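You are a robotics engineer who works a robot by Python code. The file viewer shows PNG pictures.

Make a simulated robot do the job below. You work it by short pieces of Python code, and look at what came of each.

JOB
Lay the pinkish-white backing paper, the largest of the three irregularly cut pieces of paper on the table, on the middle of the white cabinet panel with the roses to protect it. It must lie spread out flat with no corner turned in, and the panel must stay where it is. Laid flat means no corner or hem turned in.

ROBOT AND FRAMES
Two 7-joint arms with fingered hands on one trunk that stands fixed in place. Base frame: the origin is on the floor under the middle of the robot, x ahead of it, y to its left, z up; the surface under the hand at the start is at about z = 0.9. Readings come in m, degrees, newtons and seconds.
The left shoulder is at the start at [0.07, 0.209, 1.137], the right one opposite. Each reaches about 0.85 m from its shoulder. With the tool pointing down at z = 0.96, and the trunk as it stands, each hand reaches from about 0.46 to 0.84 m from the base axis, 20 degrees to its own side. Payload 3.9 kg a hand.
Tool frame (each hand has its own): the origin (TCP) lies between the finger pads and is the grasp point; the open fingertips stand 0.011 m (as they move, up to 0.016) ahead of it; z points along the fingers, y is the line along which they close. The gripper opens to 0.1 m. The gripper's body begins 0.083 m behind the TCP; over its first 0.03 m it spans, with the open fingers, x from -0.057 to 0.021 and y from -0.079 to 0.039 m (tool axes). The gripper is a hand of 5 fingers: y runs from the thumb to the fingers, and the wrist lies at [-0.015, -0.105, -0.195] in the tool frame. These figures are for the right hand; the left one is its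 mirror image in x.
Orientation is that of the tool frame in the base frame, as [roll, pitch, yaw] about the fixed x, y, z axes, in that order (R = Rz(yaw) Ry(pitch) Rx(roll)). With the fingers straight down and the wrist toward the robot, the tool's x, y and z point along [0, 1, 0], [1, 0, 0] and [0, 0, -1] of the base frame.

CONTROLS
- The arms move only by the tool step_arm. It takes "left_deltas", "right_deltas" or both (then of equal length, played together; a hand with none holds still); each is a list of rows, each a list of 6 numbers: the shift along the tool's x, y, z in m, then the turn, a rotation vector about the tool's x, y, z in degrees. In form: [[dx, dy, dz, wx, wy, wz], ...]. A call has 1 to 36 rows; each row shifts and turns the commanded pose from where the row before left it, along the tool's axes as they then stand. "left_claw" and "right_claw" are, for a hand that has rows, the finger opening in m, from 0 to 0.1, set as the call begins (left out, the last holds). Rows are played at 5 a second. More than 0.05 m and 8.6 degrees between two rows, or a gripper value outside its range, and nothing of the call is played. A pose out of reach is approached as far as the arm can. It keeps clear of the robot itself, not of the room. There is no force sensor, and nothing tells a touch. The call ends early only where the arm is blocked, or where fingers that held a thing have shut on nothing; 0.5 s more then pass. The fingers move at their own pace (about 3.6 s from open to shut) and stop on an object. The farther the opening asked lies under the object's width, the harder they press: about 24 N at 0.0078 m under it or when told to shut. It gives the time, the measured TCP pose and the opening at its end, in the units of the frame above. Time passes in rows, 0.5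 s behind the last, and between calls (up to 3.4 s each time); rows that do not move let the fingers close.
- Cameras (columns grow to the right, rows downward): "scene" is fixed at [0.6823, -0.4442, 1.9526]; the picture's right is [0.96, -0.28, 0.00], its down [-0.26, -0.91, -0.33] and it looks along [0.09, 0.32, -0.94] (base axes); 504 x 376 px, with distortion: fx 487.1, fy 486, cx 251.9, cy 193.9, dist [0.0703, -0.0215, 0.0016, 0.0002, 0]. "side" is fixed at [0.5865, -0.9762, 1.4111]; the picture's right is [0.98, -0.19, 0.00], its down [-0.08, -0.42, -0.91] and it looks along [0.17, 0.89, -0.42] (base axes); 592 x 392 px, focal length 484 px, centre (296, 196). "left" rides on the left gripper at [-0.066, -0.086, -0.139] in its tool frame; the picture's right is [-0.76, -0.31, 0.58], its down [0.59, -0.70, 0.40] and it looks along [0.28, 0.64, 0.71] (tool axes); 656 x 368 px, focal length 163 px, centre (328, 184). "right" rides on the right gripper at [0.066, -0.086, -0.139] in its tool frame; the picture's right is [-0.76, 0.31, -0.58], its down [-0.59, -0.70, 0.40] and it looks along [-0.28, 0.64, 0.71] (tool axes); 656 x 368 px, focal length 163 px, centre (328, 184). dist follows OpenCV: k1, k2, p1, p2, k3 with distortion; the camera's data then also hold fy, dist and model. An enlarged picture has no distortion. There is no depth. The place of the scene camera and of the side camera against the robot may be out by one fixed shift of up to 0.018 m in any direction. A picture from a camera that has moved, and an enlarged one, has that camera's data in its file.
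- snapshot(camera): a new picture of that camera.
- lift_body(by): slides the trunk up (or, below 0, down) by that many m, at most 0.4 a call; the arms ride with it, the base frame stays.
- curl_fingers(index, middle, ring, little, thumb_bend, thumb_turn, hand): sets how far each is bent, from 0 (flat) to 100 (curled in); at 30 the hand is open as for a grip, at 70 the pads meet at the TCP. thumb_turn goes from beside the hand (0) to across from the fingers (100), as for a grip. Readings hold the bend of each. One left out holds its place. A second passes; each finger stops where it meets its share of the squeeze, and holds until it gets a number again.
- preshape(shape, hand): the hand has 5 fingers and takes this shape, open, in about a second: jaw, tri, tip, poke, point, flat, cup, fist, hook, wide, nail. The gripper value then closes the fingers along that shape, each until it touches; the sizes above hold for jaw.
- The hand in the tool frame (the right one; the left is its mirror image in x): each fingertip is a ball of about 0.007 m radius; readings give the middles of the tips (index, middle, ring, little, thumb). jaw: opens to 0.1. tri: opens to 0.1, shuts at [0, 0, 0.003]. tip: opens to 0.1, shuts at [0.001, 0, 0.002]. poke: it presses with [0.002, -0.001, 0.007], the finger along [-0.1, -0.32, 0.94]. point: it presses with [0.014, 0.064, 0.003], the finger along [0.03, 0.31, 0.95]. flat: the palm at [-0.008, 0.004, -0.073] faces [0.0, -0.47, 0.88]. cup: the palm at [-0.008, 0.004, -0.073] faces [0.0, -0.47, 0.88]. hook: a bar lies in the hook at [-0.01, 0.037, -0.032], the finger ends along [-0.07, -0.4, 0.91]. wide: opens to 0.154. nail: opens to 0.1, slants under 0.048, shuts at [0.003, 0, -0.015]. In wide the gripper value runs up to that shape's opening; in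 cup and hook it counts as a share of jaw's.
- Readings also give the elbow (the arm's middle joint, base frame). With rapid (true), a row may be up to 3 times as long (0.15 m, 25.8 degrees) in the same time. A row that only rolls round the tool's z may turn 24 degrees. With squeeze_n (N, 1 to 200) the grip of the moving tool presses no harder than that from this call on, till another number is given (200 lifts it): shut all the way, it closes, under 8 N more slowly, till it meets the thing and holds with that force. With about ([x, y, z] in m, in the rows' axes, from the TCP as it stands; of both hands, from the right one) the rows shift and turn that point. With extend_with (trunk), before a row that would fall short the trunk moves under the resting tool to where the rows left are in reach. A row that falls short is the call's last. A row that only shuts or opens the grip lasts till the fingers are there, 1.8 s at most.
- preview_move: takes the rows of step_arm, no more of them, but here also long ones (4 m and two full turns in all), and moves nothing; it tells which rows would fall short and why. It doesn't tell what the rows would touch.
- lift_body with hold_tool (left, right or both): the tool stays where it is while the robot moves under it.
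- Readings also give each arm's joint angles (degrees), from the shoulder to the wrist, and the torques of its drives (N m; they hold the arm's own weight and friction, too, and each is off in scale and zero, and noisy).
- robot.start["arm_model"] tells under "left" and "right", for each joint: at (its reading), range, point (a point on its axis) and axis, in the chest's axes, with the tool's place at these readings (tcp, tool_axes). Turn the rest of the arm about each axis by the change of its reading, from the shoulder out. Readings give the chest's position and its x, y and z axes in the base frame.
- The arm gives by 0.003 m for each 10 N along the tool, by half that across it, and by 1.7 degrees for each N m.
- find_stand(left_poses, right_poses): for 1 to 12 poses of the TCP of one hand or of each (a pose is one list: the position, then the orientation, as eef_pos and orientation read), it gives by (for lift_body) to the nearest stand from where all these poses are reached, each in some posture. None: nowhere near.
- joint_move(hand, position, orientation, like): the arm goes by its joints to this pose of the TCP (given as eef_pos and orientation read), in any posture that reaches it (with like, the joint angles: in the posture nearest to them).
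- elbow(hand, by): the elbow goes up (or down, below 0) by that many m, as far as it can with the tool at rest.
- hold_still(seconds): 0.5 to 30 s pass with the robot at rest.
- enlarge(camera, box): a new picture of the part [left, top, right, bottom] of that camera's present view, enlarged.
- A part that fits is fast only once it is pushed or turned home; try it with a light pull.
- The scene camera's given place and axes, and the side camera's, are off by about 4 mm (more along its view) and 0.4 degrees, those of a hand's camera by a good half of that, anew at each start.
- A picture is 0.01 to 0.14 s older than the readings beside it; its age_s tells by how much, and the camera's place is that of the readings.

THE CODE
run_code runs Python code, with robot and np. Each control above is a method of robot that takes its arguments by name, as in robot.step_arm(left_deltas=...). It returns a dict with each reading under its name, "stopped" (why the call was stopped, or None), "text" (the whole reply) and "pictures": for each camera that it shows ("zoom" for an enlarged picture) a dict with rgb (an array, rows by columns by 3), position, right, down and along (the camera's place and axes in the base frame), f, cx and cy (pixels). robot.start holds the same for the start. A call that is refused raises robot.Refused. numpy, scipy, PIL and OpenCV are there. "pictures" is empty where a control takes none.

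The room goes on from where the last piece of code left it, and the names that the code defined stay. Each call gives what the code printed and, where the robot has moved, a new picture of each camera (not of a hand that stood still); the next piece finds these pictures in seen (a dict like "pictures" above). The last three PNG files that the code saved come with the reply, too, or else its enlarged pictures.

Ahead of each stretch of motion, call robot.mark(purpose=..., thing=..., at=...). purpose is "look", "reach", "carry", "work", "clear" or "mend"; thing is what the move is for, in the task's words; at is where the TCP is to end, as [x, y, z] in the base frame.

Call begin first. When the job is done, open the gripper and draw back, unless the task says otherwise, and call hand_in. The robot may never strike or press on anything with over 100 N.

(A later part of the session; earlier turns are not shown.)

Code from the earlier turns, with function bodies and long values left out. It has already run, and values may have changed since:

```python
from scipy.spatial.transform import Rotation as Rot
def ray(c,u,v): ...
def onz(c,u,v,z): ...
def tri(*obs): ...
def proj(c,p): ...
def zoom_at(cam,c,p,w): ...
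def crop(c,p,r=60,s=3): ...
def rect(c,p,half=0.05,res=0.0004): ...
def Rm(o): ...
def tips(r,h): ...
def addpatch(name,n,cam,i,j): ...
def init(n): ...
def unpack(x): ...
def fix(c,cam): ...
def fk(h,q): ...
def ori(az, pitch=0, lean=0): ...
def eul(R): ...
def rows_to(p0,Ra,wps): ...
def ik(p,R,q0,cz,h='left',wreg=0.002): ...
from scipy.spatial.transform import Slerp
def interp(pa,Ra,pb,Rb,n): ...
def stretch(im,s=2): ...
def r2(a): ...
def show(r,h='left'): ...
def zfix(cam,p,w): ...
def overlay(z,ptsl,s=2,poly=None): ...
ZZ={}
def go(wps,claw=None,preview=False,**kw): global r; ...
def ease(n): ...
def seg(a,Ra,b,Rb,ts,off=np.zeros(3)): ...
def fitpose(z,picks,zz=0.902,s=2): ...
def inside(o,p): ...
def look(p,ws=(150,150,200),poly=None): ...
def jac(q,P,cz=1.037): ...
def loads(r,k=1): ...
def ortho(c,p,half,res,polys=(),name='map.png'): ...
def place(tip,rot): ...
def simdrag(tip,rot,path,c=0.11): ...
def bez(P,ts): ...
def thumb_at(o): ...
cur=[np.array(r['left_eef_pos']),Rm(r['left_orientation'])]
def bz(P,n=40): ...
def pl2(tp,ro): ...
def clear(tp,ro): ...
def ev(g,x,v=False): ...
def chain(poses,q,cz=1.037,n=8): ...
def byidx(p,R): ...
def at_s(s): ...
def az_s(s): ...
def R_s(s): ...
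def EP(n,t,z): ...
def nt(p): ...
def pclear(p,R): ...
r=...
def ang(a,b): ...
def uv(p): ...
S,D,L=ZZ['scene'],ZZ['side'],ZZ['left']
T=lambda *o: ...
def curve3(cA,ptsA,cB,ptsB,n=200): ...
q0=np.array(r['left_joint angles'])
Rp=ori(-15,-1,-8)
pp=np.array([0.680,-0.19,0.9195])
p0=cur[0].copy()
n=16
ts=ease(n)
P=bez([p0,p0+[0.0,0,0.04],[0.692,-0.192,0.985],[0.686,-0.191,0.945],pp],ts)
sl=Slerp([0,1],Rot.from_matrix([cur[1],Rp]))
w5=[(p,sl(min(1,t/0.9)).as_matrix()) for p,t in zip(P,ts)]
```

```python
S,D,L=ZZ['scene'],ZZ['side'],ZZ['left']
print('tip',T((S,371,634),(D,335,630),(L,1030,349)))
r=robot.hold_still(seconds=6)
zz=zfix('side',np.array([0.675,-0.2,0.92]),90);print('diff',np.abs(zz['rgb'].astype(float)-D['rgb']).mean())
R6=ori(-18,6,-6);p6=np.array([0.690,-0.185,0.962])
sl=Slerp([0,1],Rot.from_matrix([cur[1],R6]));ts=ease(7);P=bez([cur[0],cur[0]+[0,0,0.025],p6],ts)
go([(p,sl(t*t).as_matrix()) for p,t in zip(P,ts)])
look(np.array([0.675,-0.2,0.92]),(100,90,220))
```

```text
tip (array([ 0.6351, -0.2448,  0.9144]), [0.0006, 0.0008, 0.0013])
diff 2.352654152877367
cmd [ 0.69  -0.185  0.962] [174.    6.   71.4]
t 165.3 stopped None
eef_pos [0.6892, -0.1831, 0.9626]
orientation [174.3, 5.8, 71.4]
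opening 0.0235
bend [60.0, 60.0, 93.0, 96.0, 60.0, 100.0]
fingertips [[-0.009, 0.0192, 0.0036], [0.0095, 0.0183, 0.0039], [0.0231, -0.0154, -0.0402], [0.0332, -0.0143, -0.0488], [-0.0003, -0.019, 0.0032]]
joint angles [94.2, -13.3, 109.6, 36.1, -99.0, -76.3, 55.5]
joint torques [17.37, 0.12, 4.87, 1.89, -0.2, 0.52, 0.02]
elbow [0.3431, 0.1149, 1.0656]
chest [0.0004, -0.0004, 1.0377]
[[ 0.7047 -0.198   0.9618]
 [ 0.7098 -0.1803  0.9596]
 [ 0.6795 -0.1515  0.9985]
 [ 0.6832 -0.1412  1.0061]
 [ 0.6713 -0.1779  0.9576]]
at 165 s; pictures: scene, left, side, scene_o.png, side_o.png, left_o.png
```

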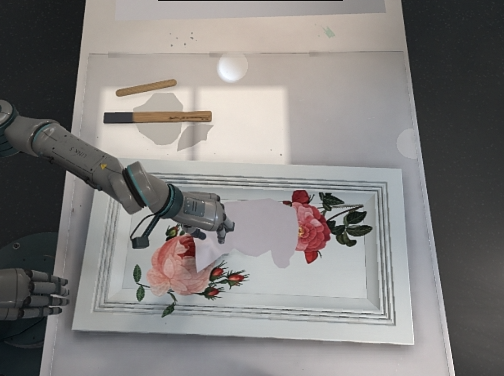

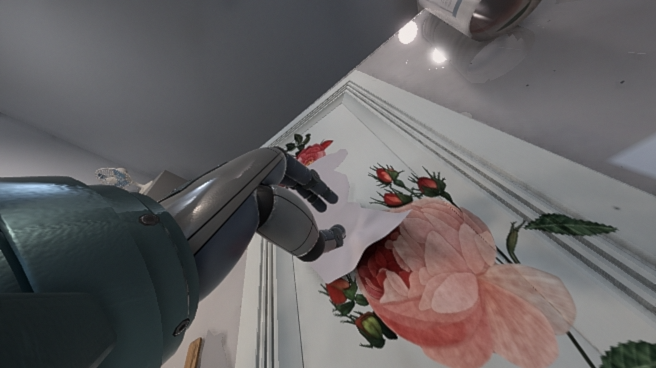

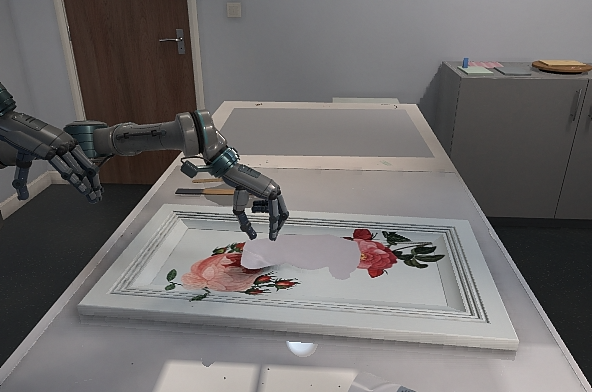

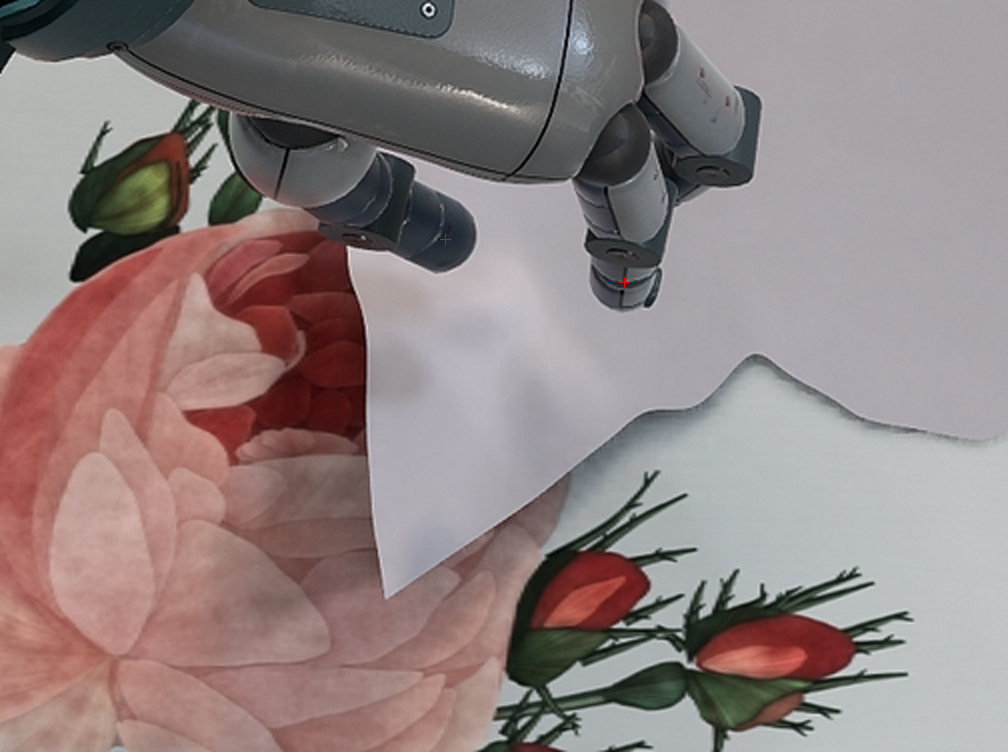

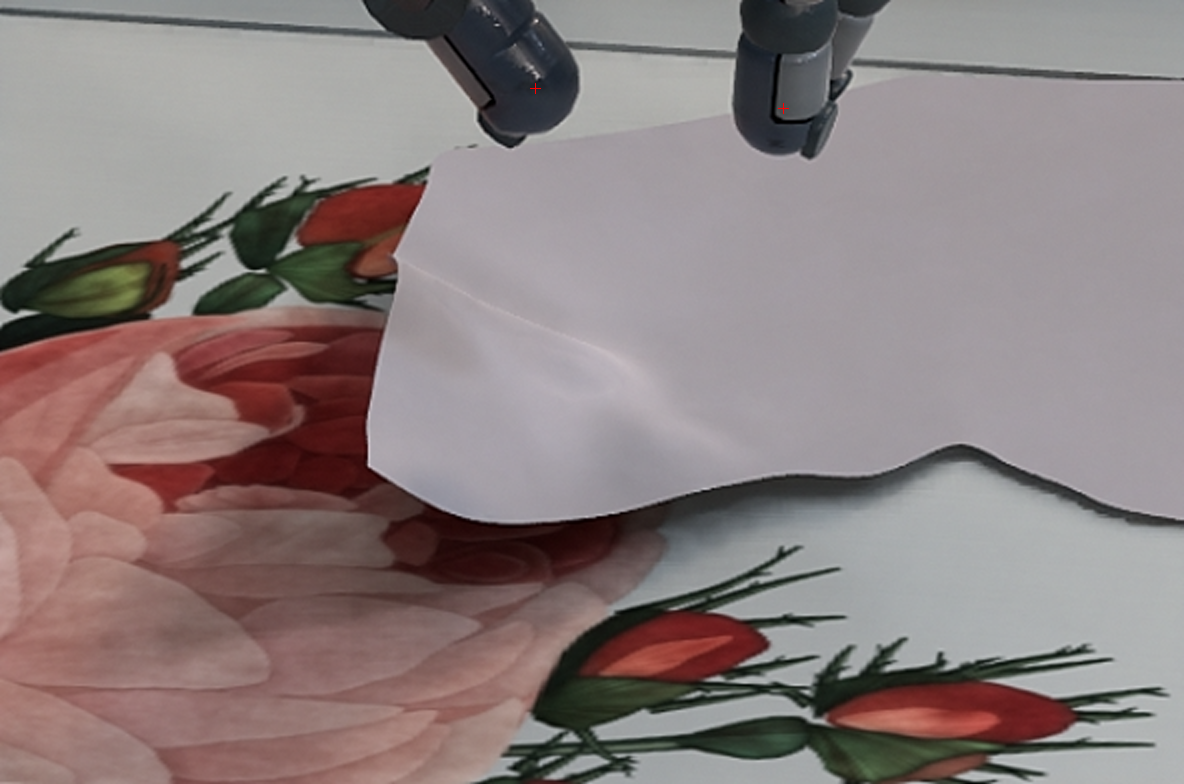

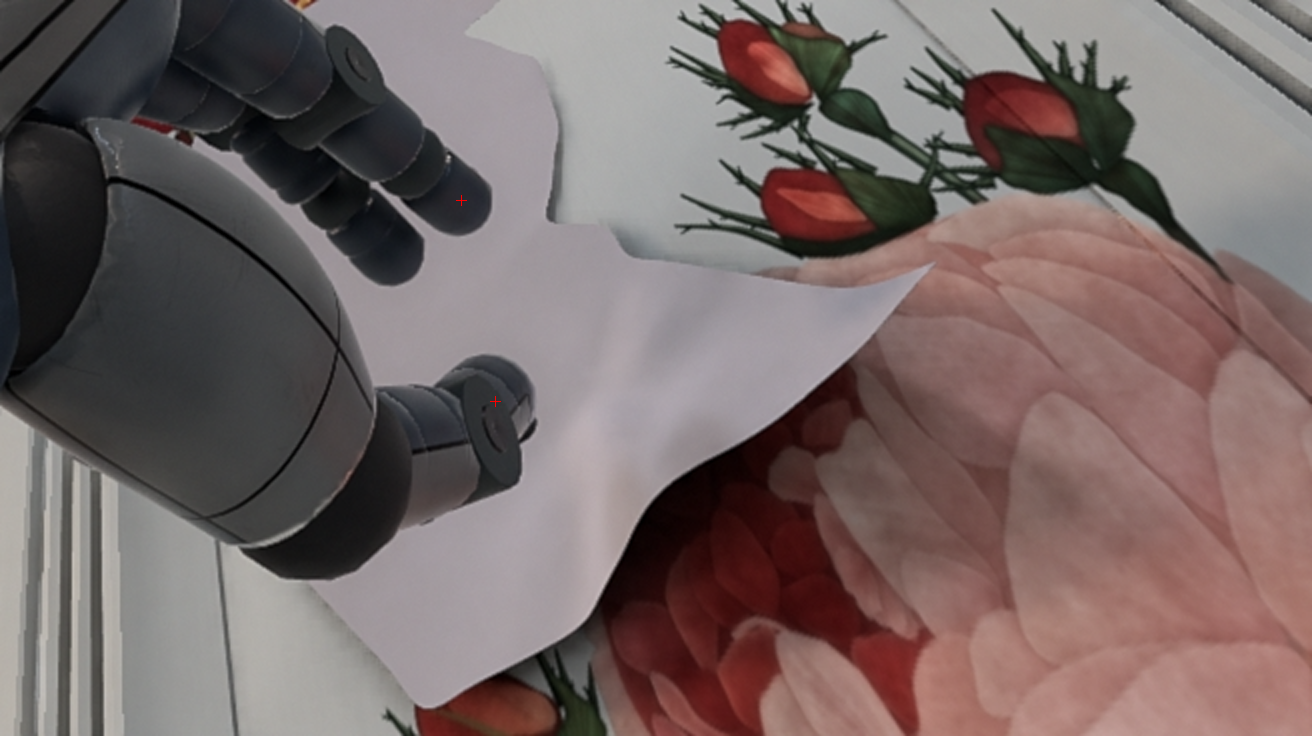

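```python
S,D,L=ZZ['scene'],ZZ['side'],ZZ['left']
print('tip',T((S,386,598),(D,369,465),(L,936,262)))
print('c3',T((D,438,152),(L,428,709)))
E1=curve3(S,[(373,510),(366,420),(367,340),(352,280),(348,250)],L,[(936,262),(850,358),(760,432),(700,462),(660,490),(635,530),(590,615),(570,635),(428,709)])
print()
E2=curve3(S,[(430,568),(500,522),(570,470),(640,413),(700,404),(755,353)],D,[(369,465),(430,503),(480,521),(540,522),(620,511),(700,492),(790,476),(870,476),(962,444)])
print('peak',T((S,520,310),(D,625,385),(L,605,405)))
look(np.array([0.675,-0.195,0.915]),(60,55,110))
```

```text
tip (array([ 0.641 , -0.2437,  0.9396]), [0.0003, 0.0007, 0.0008])
c3 (array([ 0.6611, -0.1257,  0.9188]), [0.0005, 0.0005])
(373, 510) [853. 355.] (array([ 0.6424, -0.2243,  0.9369]), [0.0, 0.0])
(366, 420) [759. 432.] (array([ 0.6454, -0.2049,  0.9352]), [0.0001, 0.0001])
(367, 340) [670. 483.] (array([ 0.6497, -0.1887,  0.9367]), [0.0001, 0.0001])
(352, 280) [621. 556.] (array([ 0.6495, -0.1738,  0.9316]), [0.0001, 0.0001])
(348, 250) [601. 594.] (array([ 0.6499, -0.1659,  0.9263]), [0.0001, 0.0001])

(430, 568) [442. 507.] (array([ 0.6505, -0.2372,  0.9269]), [0.0, 0.0])
(500, 522) [554. 520.] (array([ 0.6666, -0.2299,  0.918 ]), [0.0001, 0.0001])
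(570, 470) [670. 499.] (array([ 0.6837, -0.2224,  0.9144]), [0.0, 0.0])
(640, 413) [785. 477.] (array([ 0.7013, -0.2136,  0.9103]), [0.0001, 0.0001])
(700, 404) [873. 475.] (array([ 0.714 , -0.2151,  0.91  ]), [0.0001, 0.0001])
(755, 353) [962. 444.] (array([ 0.7284, -0.2071,  0.9084]), [0.0001, 0.0001])
peak (array([ 0.6819, -0.1864,  0.9118]), [0.0015, 0.0004, 0.0012])
at 165 s; pictures: scene_o.png, side_o.png, left_o.png
```

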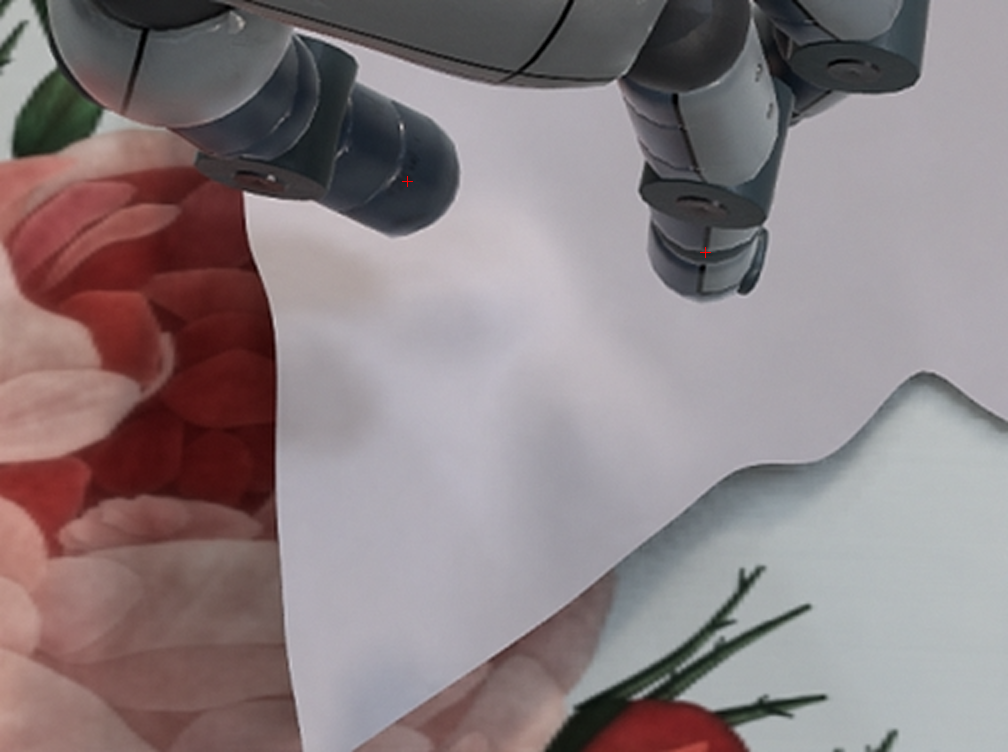

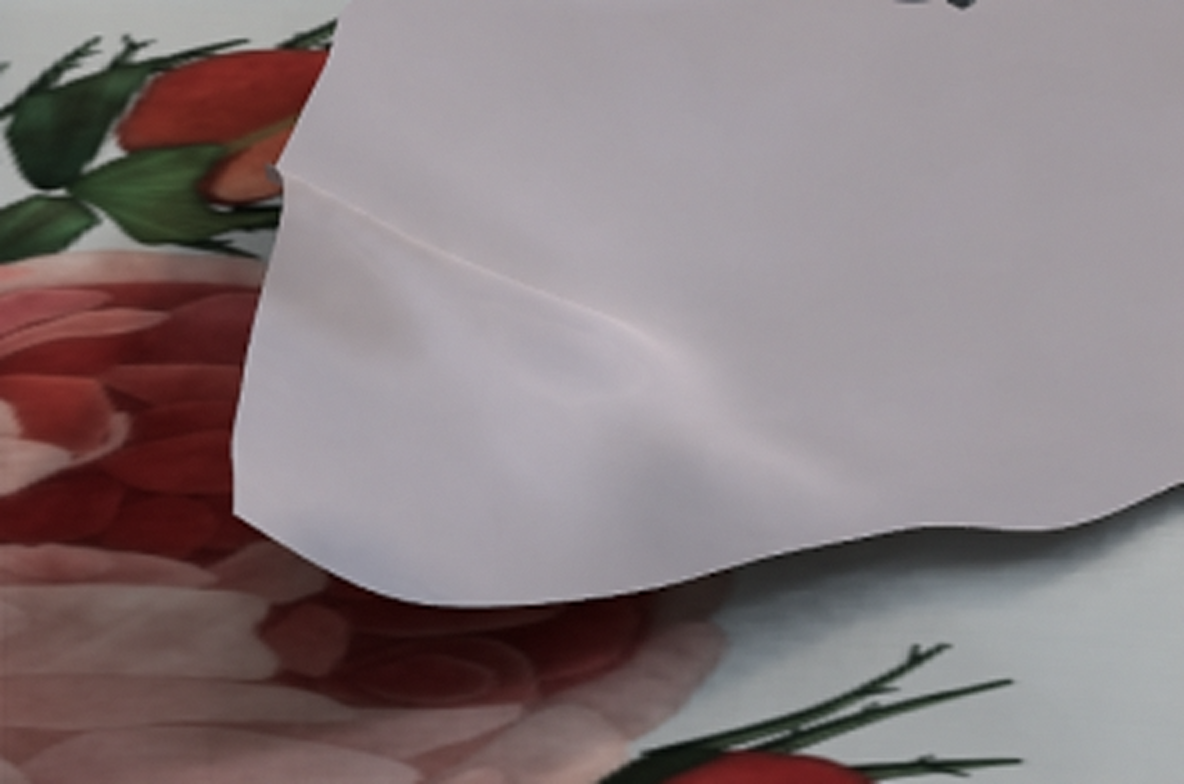

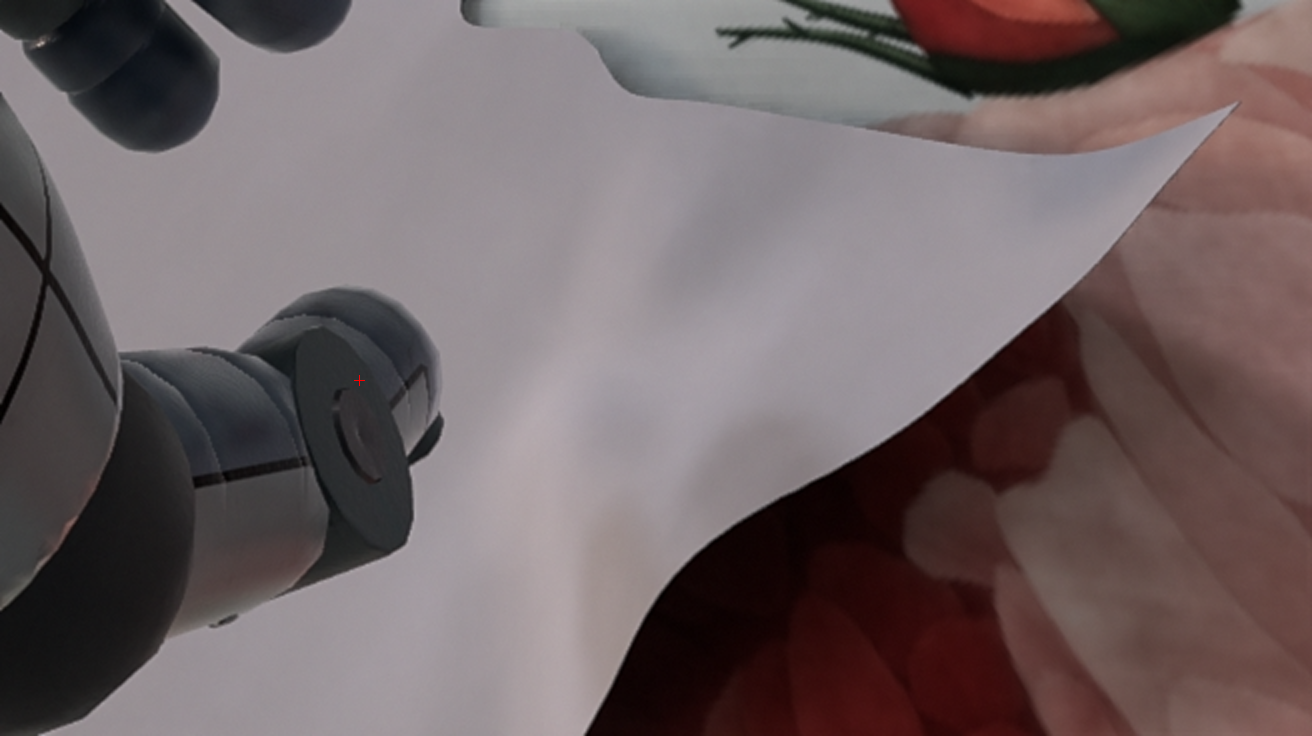

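```python
q0=np.array(r['left_joint angles'])
for az,pt,ln,p in ((0,-3,-15,(0.692,-0.188)),(0,-3,-20,(0.692,-0.188)),(5,-3,-22,(0.692,-0.186)),(-10,-5,-22,(0.685,-0.205)),(-10,-5,-28,(0.685,-0.205))):
    ps=[(np.array([*p,0.955]),ori(az,3,ln)),(np.array([*p,0.919]),ori(az,pt,ln))]
    print(az,pt,ln);chain(ps,q0);print(robot.preview_move(left_deltas=rows_to(cur[0],cur[1],ps))['text'].split('\n')[0])
```

```text
0 -3 -15
[ 0.692 -0.188  0.955] [  94.  -14.  108.   36. -102.  -79.   79.] 0.0 elbow [0.342 0.109 1.065] w5 [ 0.577 -0.123  1.134] w6 [ 0.613 -0.134  1.093] d 0.605
[ 0.692 -0.188  0.919] [ 93. -22. 110.  20. -99. -77.  70.] 0.01 elbow [0.327 0.076 1.062] w5 [ 0.597 -0.123  1.109] w6 [ 0.627 -0.134  1.065] d 0.622
every row is in reach
0 -3 -20
[ 0.692 -0.188  0.955] [  92.  -10.  108.   43. -102.  -76.   81.] 0.0 elbow [0.349 0.132 1.055] w5 [ 0.578 -0.107  1.127] w6 [ 0.613 -0.122  1.088] d 0.597
[ 0.692 -0.188  0.919] [ 90. -14. 110.  33. -99. -76.  76.] 0.0 elbow [0.343 0.11  1.048] w5 [ 0.596 -0.107  1.102] w6 [ 0.627 -0.122  1.059] d 0.613
every row is in reach
5 -3 -22
[ 0.692 -0.186  0.955] [  91.   -8.  107.   46. -104.  -78.   90.] 0.0 elbow [0.351 0.138 1.053] w5 [ 0.571 -0.109  1.124] w6 [ 0.607 -0.123  1.085] d 0.592
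[ 0.692 -0.186  0.919] [  89.  -12.  109.   38. -101.  -77.   85.] 0.0 elbow [0.347 0.122 1.043] w5 [ 0.589 -0.108  1.099] w6 [ 0.621 -0.121  1.057] d 0.607
every row is in reach
-10 -5 -22
[ 0.685 -0.205  0.955] [ 90. -11. 112.  40. -98. -71.  67.] 0.0 elbow [0.349 0.128 1.05 ] w5 [ 0.588 -0.1    1.124] w6 [ 0.619 -0.122  1.085] d 0.602
[ 0.685 -0.205  0.919] [ 94. -23. 113.  14. -88. -71.  53.] 0.39 elbow [0.324 0.07  1.065] w5 [ 0.612 -0.104  1.102] w6 [ 0.638 -0.125  1.059] d 0.625
every row is in reach
-10 -5 -28
[ 0.685 -0.205  0.955] [ 88.  -7. 113.  45. -98. -68.  67.] 0.0 elbow [0.354 0.146 1.038] w5 [ 0.591 -0.082  1.114] w6 [ 0.622 -0.108  1.077] d 0.596
[ 0.685 -0.205  0.919] [ 88. -15. 116.  28. -92. -70.  60.] 0.0 elbow [0.343 0.109 1.042] w5 [ 0.614 -0.086  1.093] w6 [ 0.64  -0.112  1.051] d 0.618
every row is in reach
at 165 s; pictures: scene, side
```

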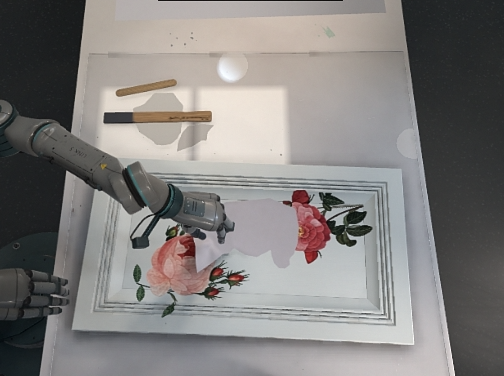

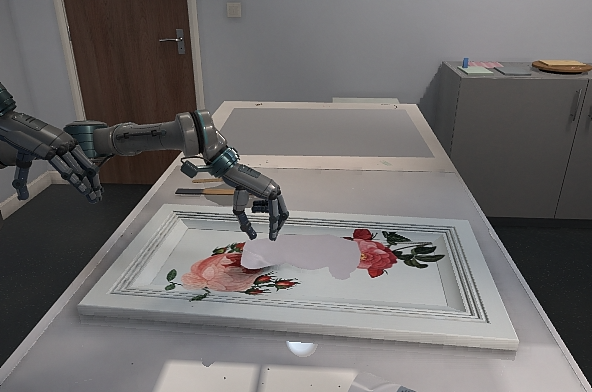

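```python
robot.mark(purpose='mend',thing='backing paper (bend the crease back)',at=[0.693,-0.187,0.919])
R7=ori(2,0,-17);p7=np.array([0.696,-0.187,0.957])
if go(seg(cur[0],cur[1],p7,R7,ease(7)),claw=0.056,squeeze_n=40):
    r=robot.curl_fingers(index=48,middle=92,hand='left');show(r)
look(np.array([0.685,-0.195,0.935]),(0,90,220))
```

```text
cmd [ 0.696 -0.187  0.957] [180.  17.  92.]
t 167.0 stopped None
eef_pos [0.6961, -0.1861, 0.9568]
orientation [-179.8, 17.3, 92.1]
opening 0.0572
bend [47.0, 48.0, 93.0, 96.0, 47.0, 100.0]
fingertips [[-0.0085, 0.0349, 0.0044], [0.0101, 0.0348, 0.0034], [0.0231, -0.0154, -0.0402], [0.0332, -0.0143, -0.0488], [-0.0002, -0.0361, 0.0037]]
joint angles [95.7, -17.5, 108.0, 27.7, -97.3, -78.2, 76.6]
joint torques [17.15, 0.56, 3.79, 1.89, -0.2, 0.51, 0.09]
elbow [0.3318, 0.0935, 1.0748]
chest [0.0004, -0.0006, 1.0377]
[[ 0.7313 -0.1943  0.955 ]
 [ 0.7305 -0.1762  0.9504]
 [ 0.6796 -0.1527  0.9884]
 [ 0.6803 -0.1404  0.9936]
 [ 0.6601 -0.1887  0.9534]]
t 168.2 stopped None
eef_pos [0.6958, -0.1863, 0.9568]
orientation [-179.6, 17.1, 92.1]
opening 0.056
bend [47.0, 79.0, 93.0, 96.0, 47.0, 100.0]
fingertips [[-0.0067, 0.0351, 0.0044], [0.0099, -0.0043, -0.0103], [0.0231, -0.0154, -0.0402], [0.0332, -0.0143, -0.0488], [-0.0002, -0.0361, 0.0037]]
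joint angles [95.7, -17.5, 108.0, 27.8, -97.3, -78.2, 76.5]
joint torques [16.94, 1.19, 3.54, 1.95, -0.3, 0.46, 0.05]
elbow [0.3318, 0.0935, 1.0748]
chest [0.0004, -0.0004, 1.0377]
[[ 0.7311 -0.1928  0.9543]
 [ 0.6911 -0.174   0.9638]
 [ 0.6794 -0.1529  0.9885]
 [ 0.6802 -0.1407  0.9938]
 [ 0.6597 -0.1888  0.9536]]
at 168 s; pictures: scene, left, side, side_o.png, left_o.png
```

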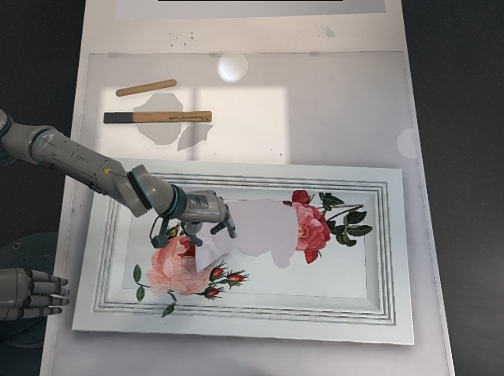

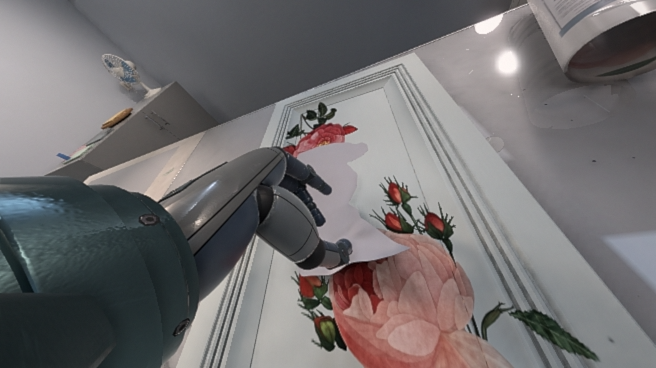

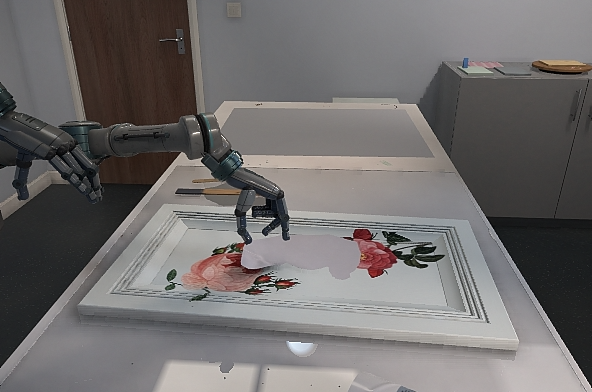

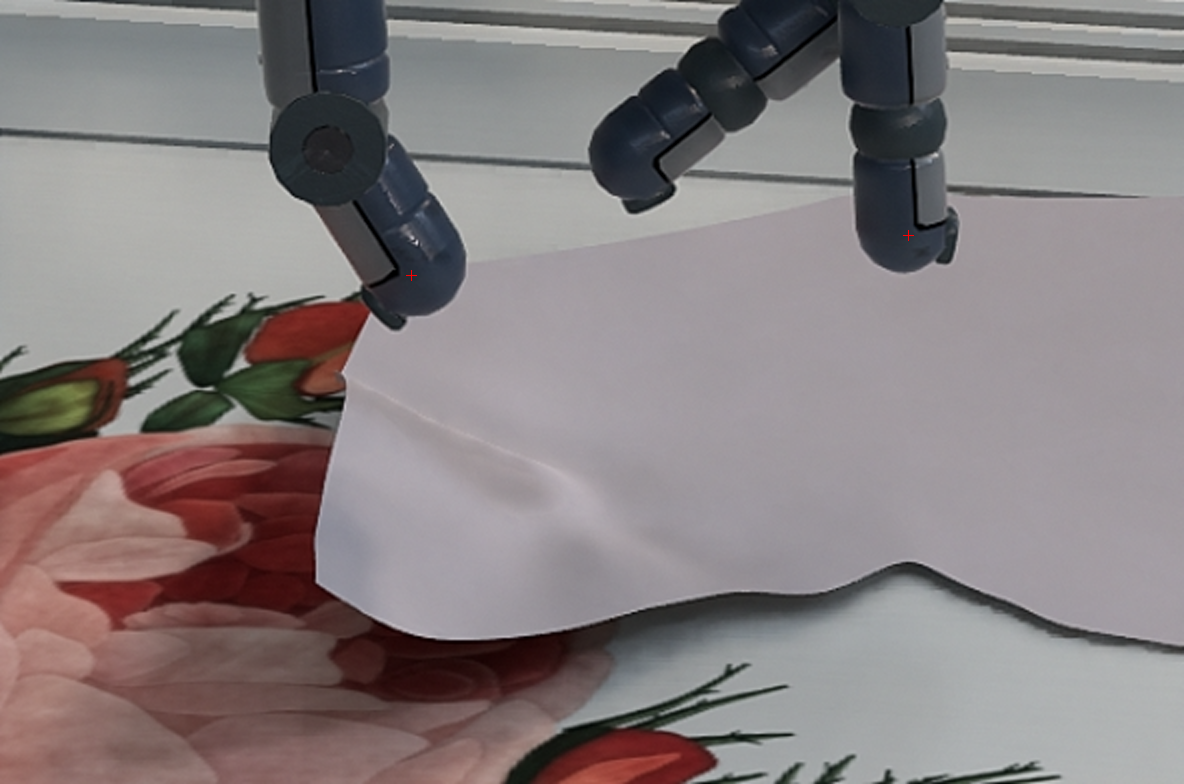

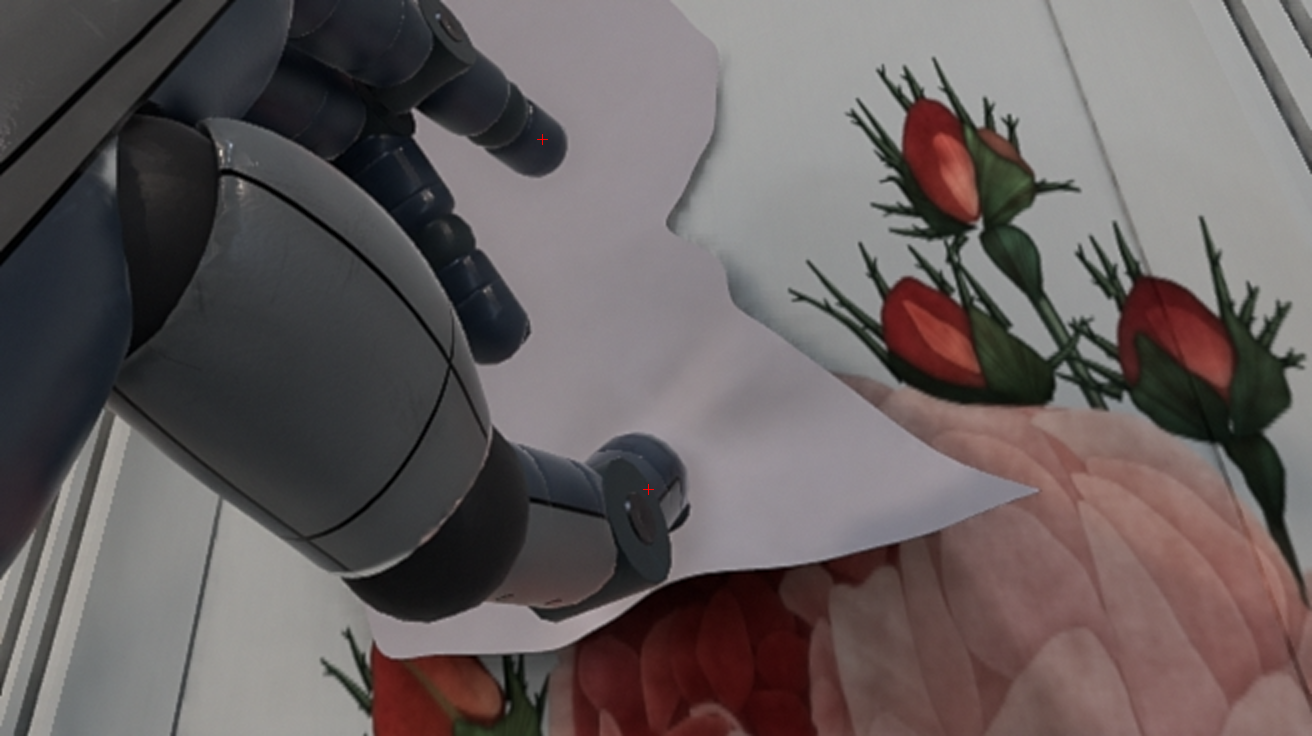

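```python
r=robot.curl_fingers(middle=96,hand='left');print(r['left_bend'],r['left_fingertips'])
ft=np.array(r['left_fingertips']);R8=ori(2,-2.8,-17)
p8=np.array([0.657,-0.187,0.9165])-R8@ft[4];print(p8,p8+R8@ft[0],p8+R8@ft[1])
if (p8+R8@ft[1])[2]>0.935:
    sl=Slerp([0,1],Rot.from_matrix([cur[1],R8]));ts=ease(8);P=bez([cur[0],cur[0]+[0,0,-0.02],p8],ts)
    go([(p,sl(t).as_matrix()) for p,t in zip(P,ts)])
look(np.array([0.685,-0.195,0.92]),(100,90,220))
```

```text
[47.0, 95.0, 93.0, 96.0, 47.0, 100.0] [[-0.0067, 0.0351, 0.0044], [0.011, -0.0198, -0.0377], [0.0231, -0.0154, -0.0402], [0.0332, -0.0143, -0.0488], [-0.0002, -0.0361, 0.0037]]
[ 0.6932 -0.1845  0.9182] [ 0.7284 -0.1909  0.9143] [ 0.6742 -0.1636  0.952 ]
cmd [ 0.6932 -0.1845  0.9182] [-177.1   17.    92.9]
t 171.3 stopped None
eef_pos [0.692, -0.1833, 0.9181]
orientation [-177.2, 16.8, 92.8]
opening 0.056
bend [47.0, 96.0, 93.0, 96.0, 47.0, 100.0]
fingertips [[-0.0067, 0.0351, 0.0044], [0.0103, -0.0197, -0.0384], [0.0231, -0.0154, -0.0402], [0.0332, -0.0143, -0.0488], [-0.0002, -0.0361, 0.0037]]
joint angles [92.5, -16.4, 105.6, 29.2, -96.4, -77.1, 77.1]
joint torques [16.61, -0.25, 3.56, 1.59, -0.32, 0.5, 0.05]
elbow [0.3389, 0.0979, 1.0581]
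chest [0.0005, -0.0002, 1.0377]
[[ 0.7272 -0.1898  0.9142]
 [ 0.6732 -0.163   0.9528]
 [ 0.6769 -0.1501  0.9506]
 [ 0.6779 -0.1379  0.9558]
 [ 0.6558 -0.1858  0.9163]]
at 171 s; pictures: scene, left, side, scene_o.png, side_o.png, left_o.png
```

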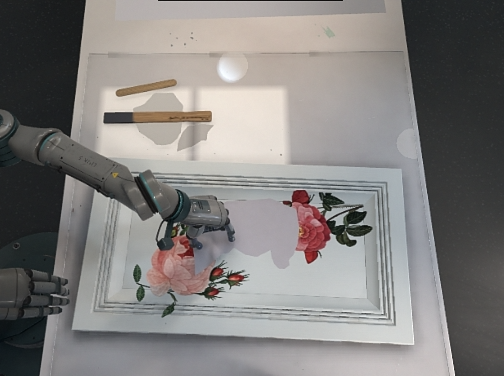

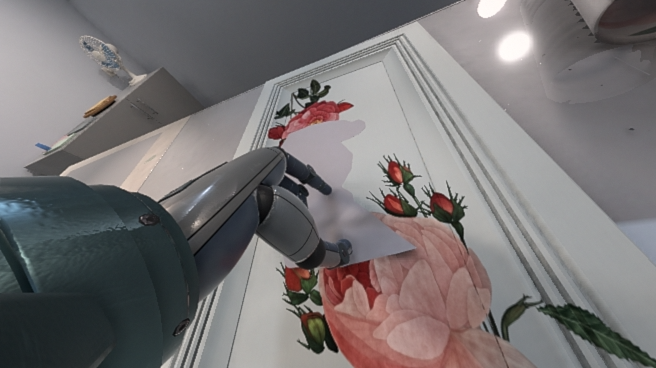

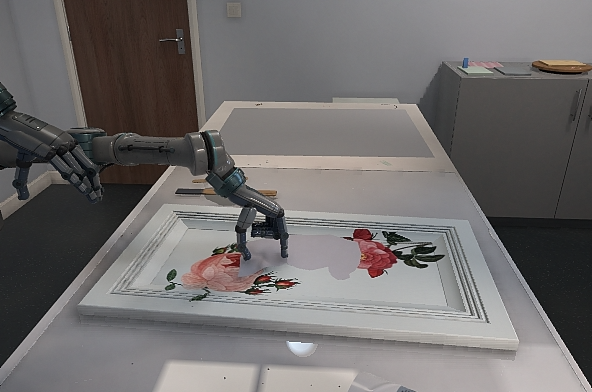

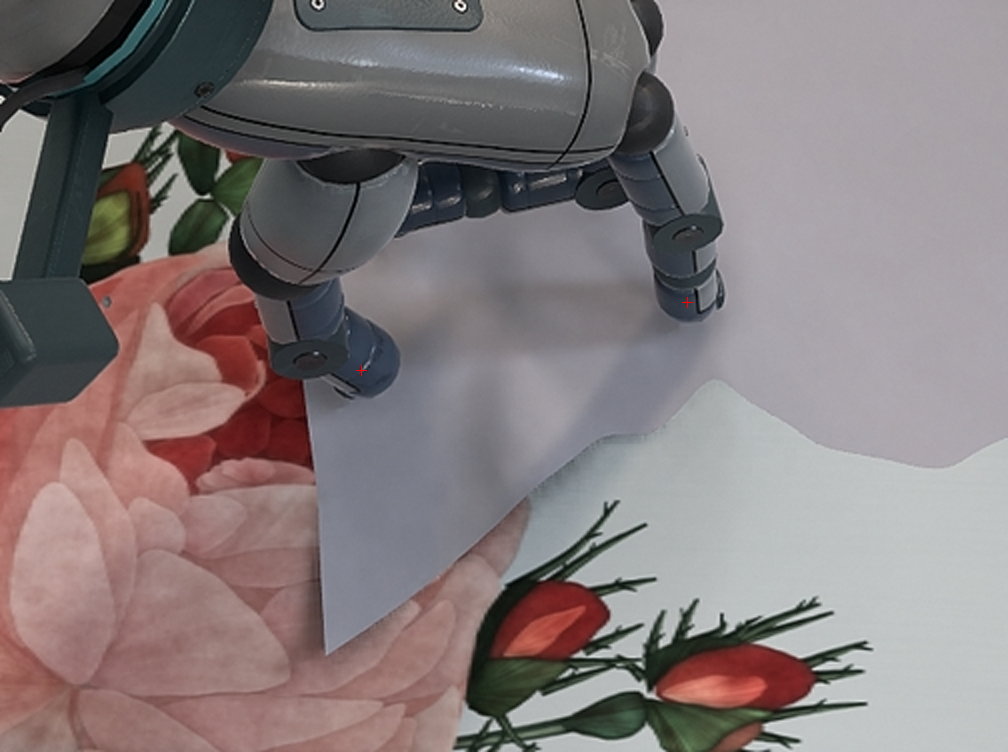

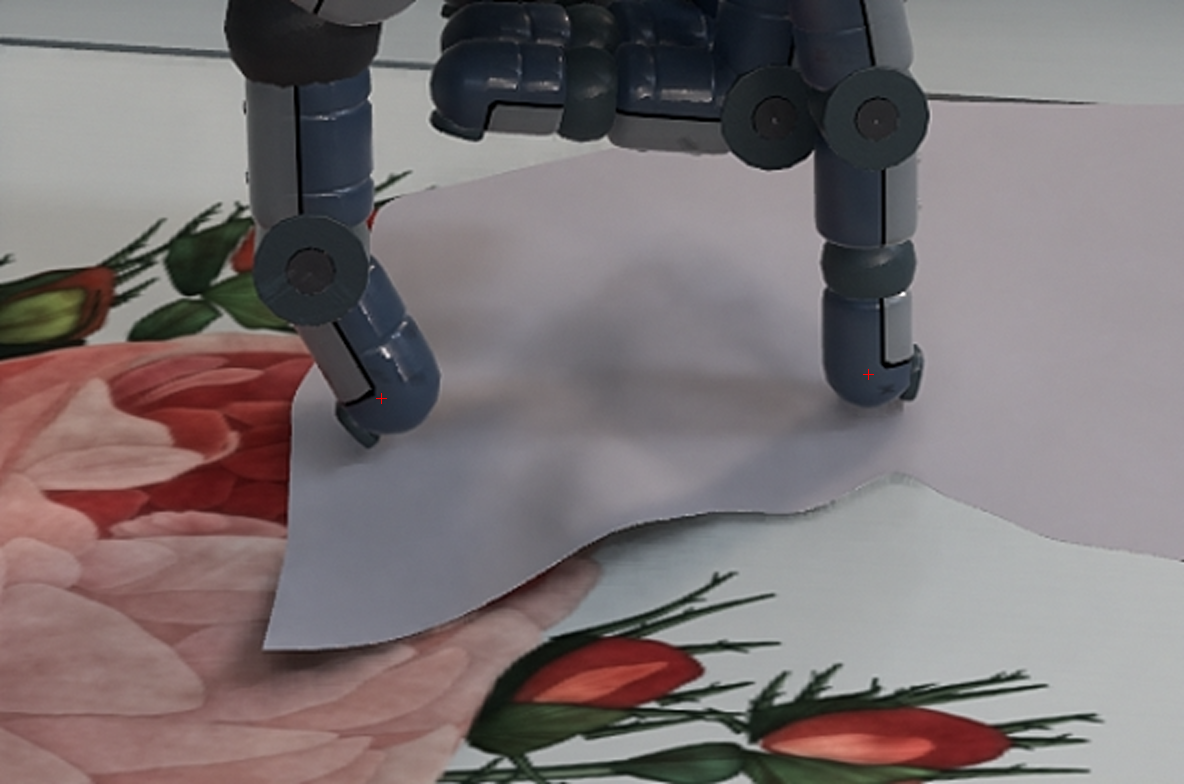

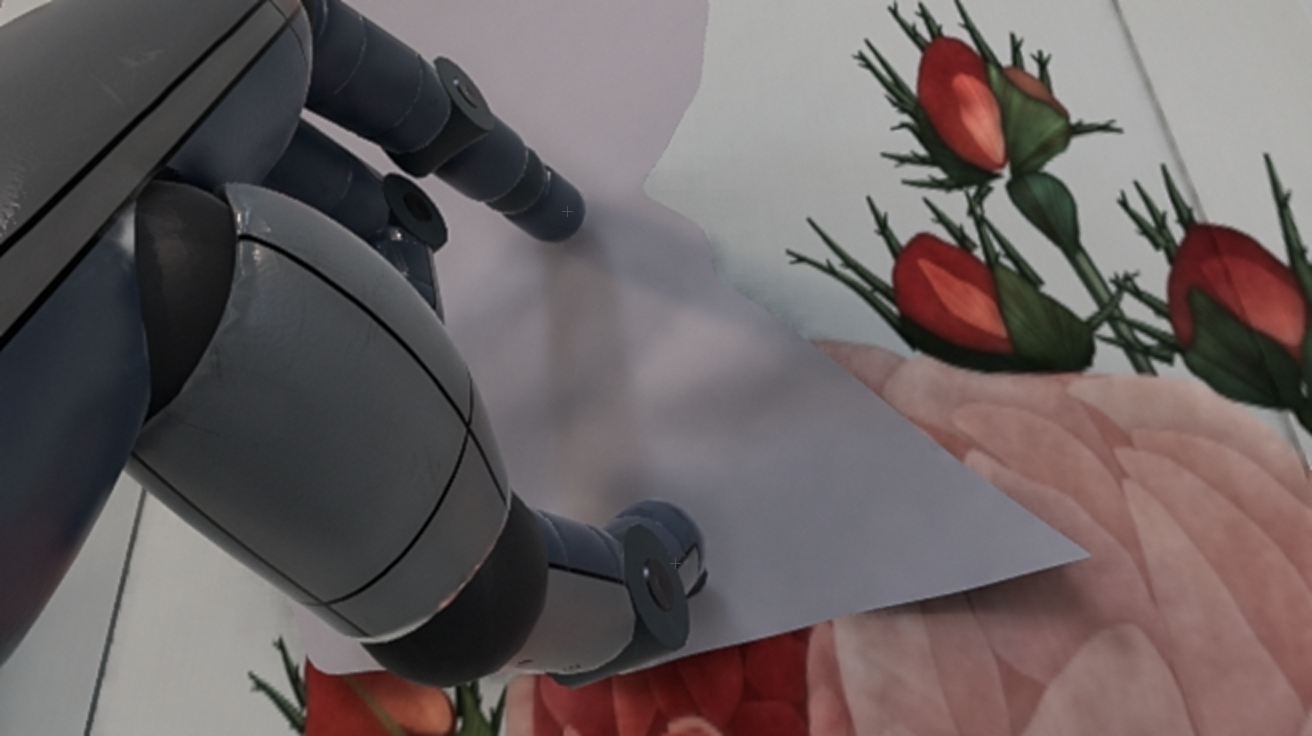

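```python
r=robot.curl_fingers(index=52,hand='left');show(r)
look(np.array([0.685,-0.195,0.92]),(100,90,220))
```

```text
t 172.2 stopped None
eef_pos [0.6918, -0.1838, 0.9179]
orientation [-177.2, 16.8, 92.8]
opening 0.0513
bend [51.0, 96.0, 93.0, 96.0, 47.0, 100.0]
fingertips [[-0.006, 0.0309, 0.0035], [0.0103, -0.0197, -0.0384], [0.0231, -0.0154, -0.0402], [0.0332, -0.0143, -0.0488], [-0.0002, -0.0361, 0.0037]]
joint angles [92.5, -16.5, 105.6, 29.2, -96.4, -77.1, 77.1]
joint torques [17.06, 0.37, 3.88, 2.06, -0.28, 0.43, 0.06]
elbow [0.3389, 0.0979, 1.0581]
chest [0.0004, -0.0004, 1.0377]
[[ 0.7228 -0.1895  0.9148]
 [ 0.673  -0.1635  0.9526]
 [ 0.6767 -0.1506  0.9504]
 [ 0.6777 -0.1384  0.9556]
 [ 0.6556 -0.1863  0.9161]]
at 172 s; pictures: scene, left, side, scene_o.png, side_o.png, left_o.png
```

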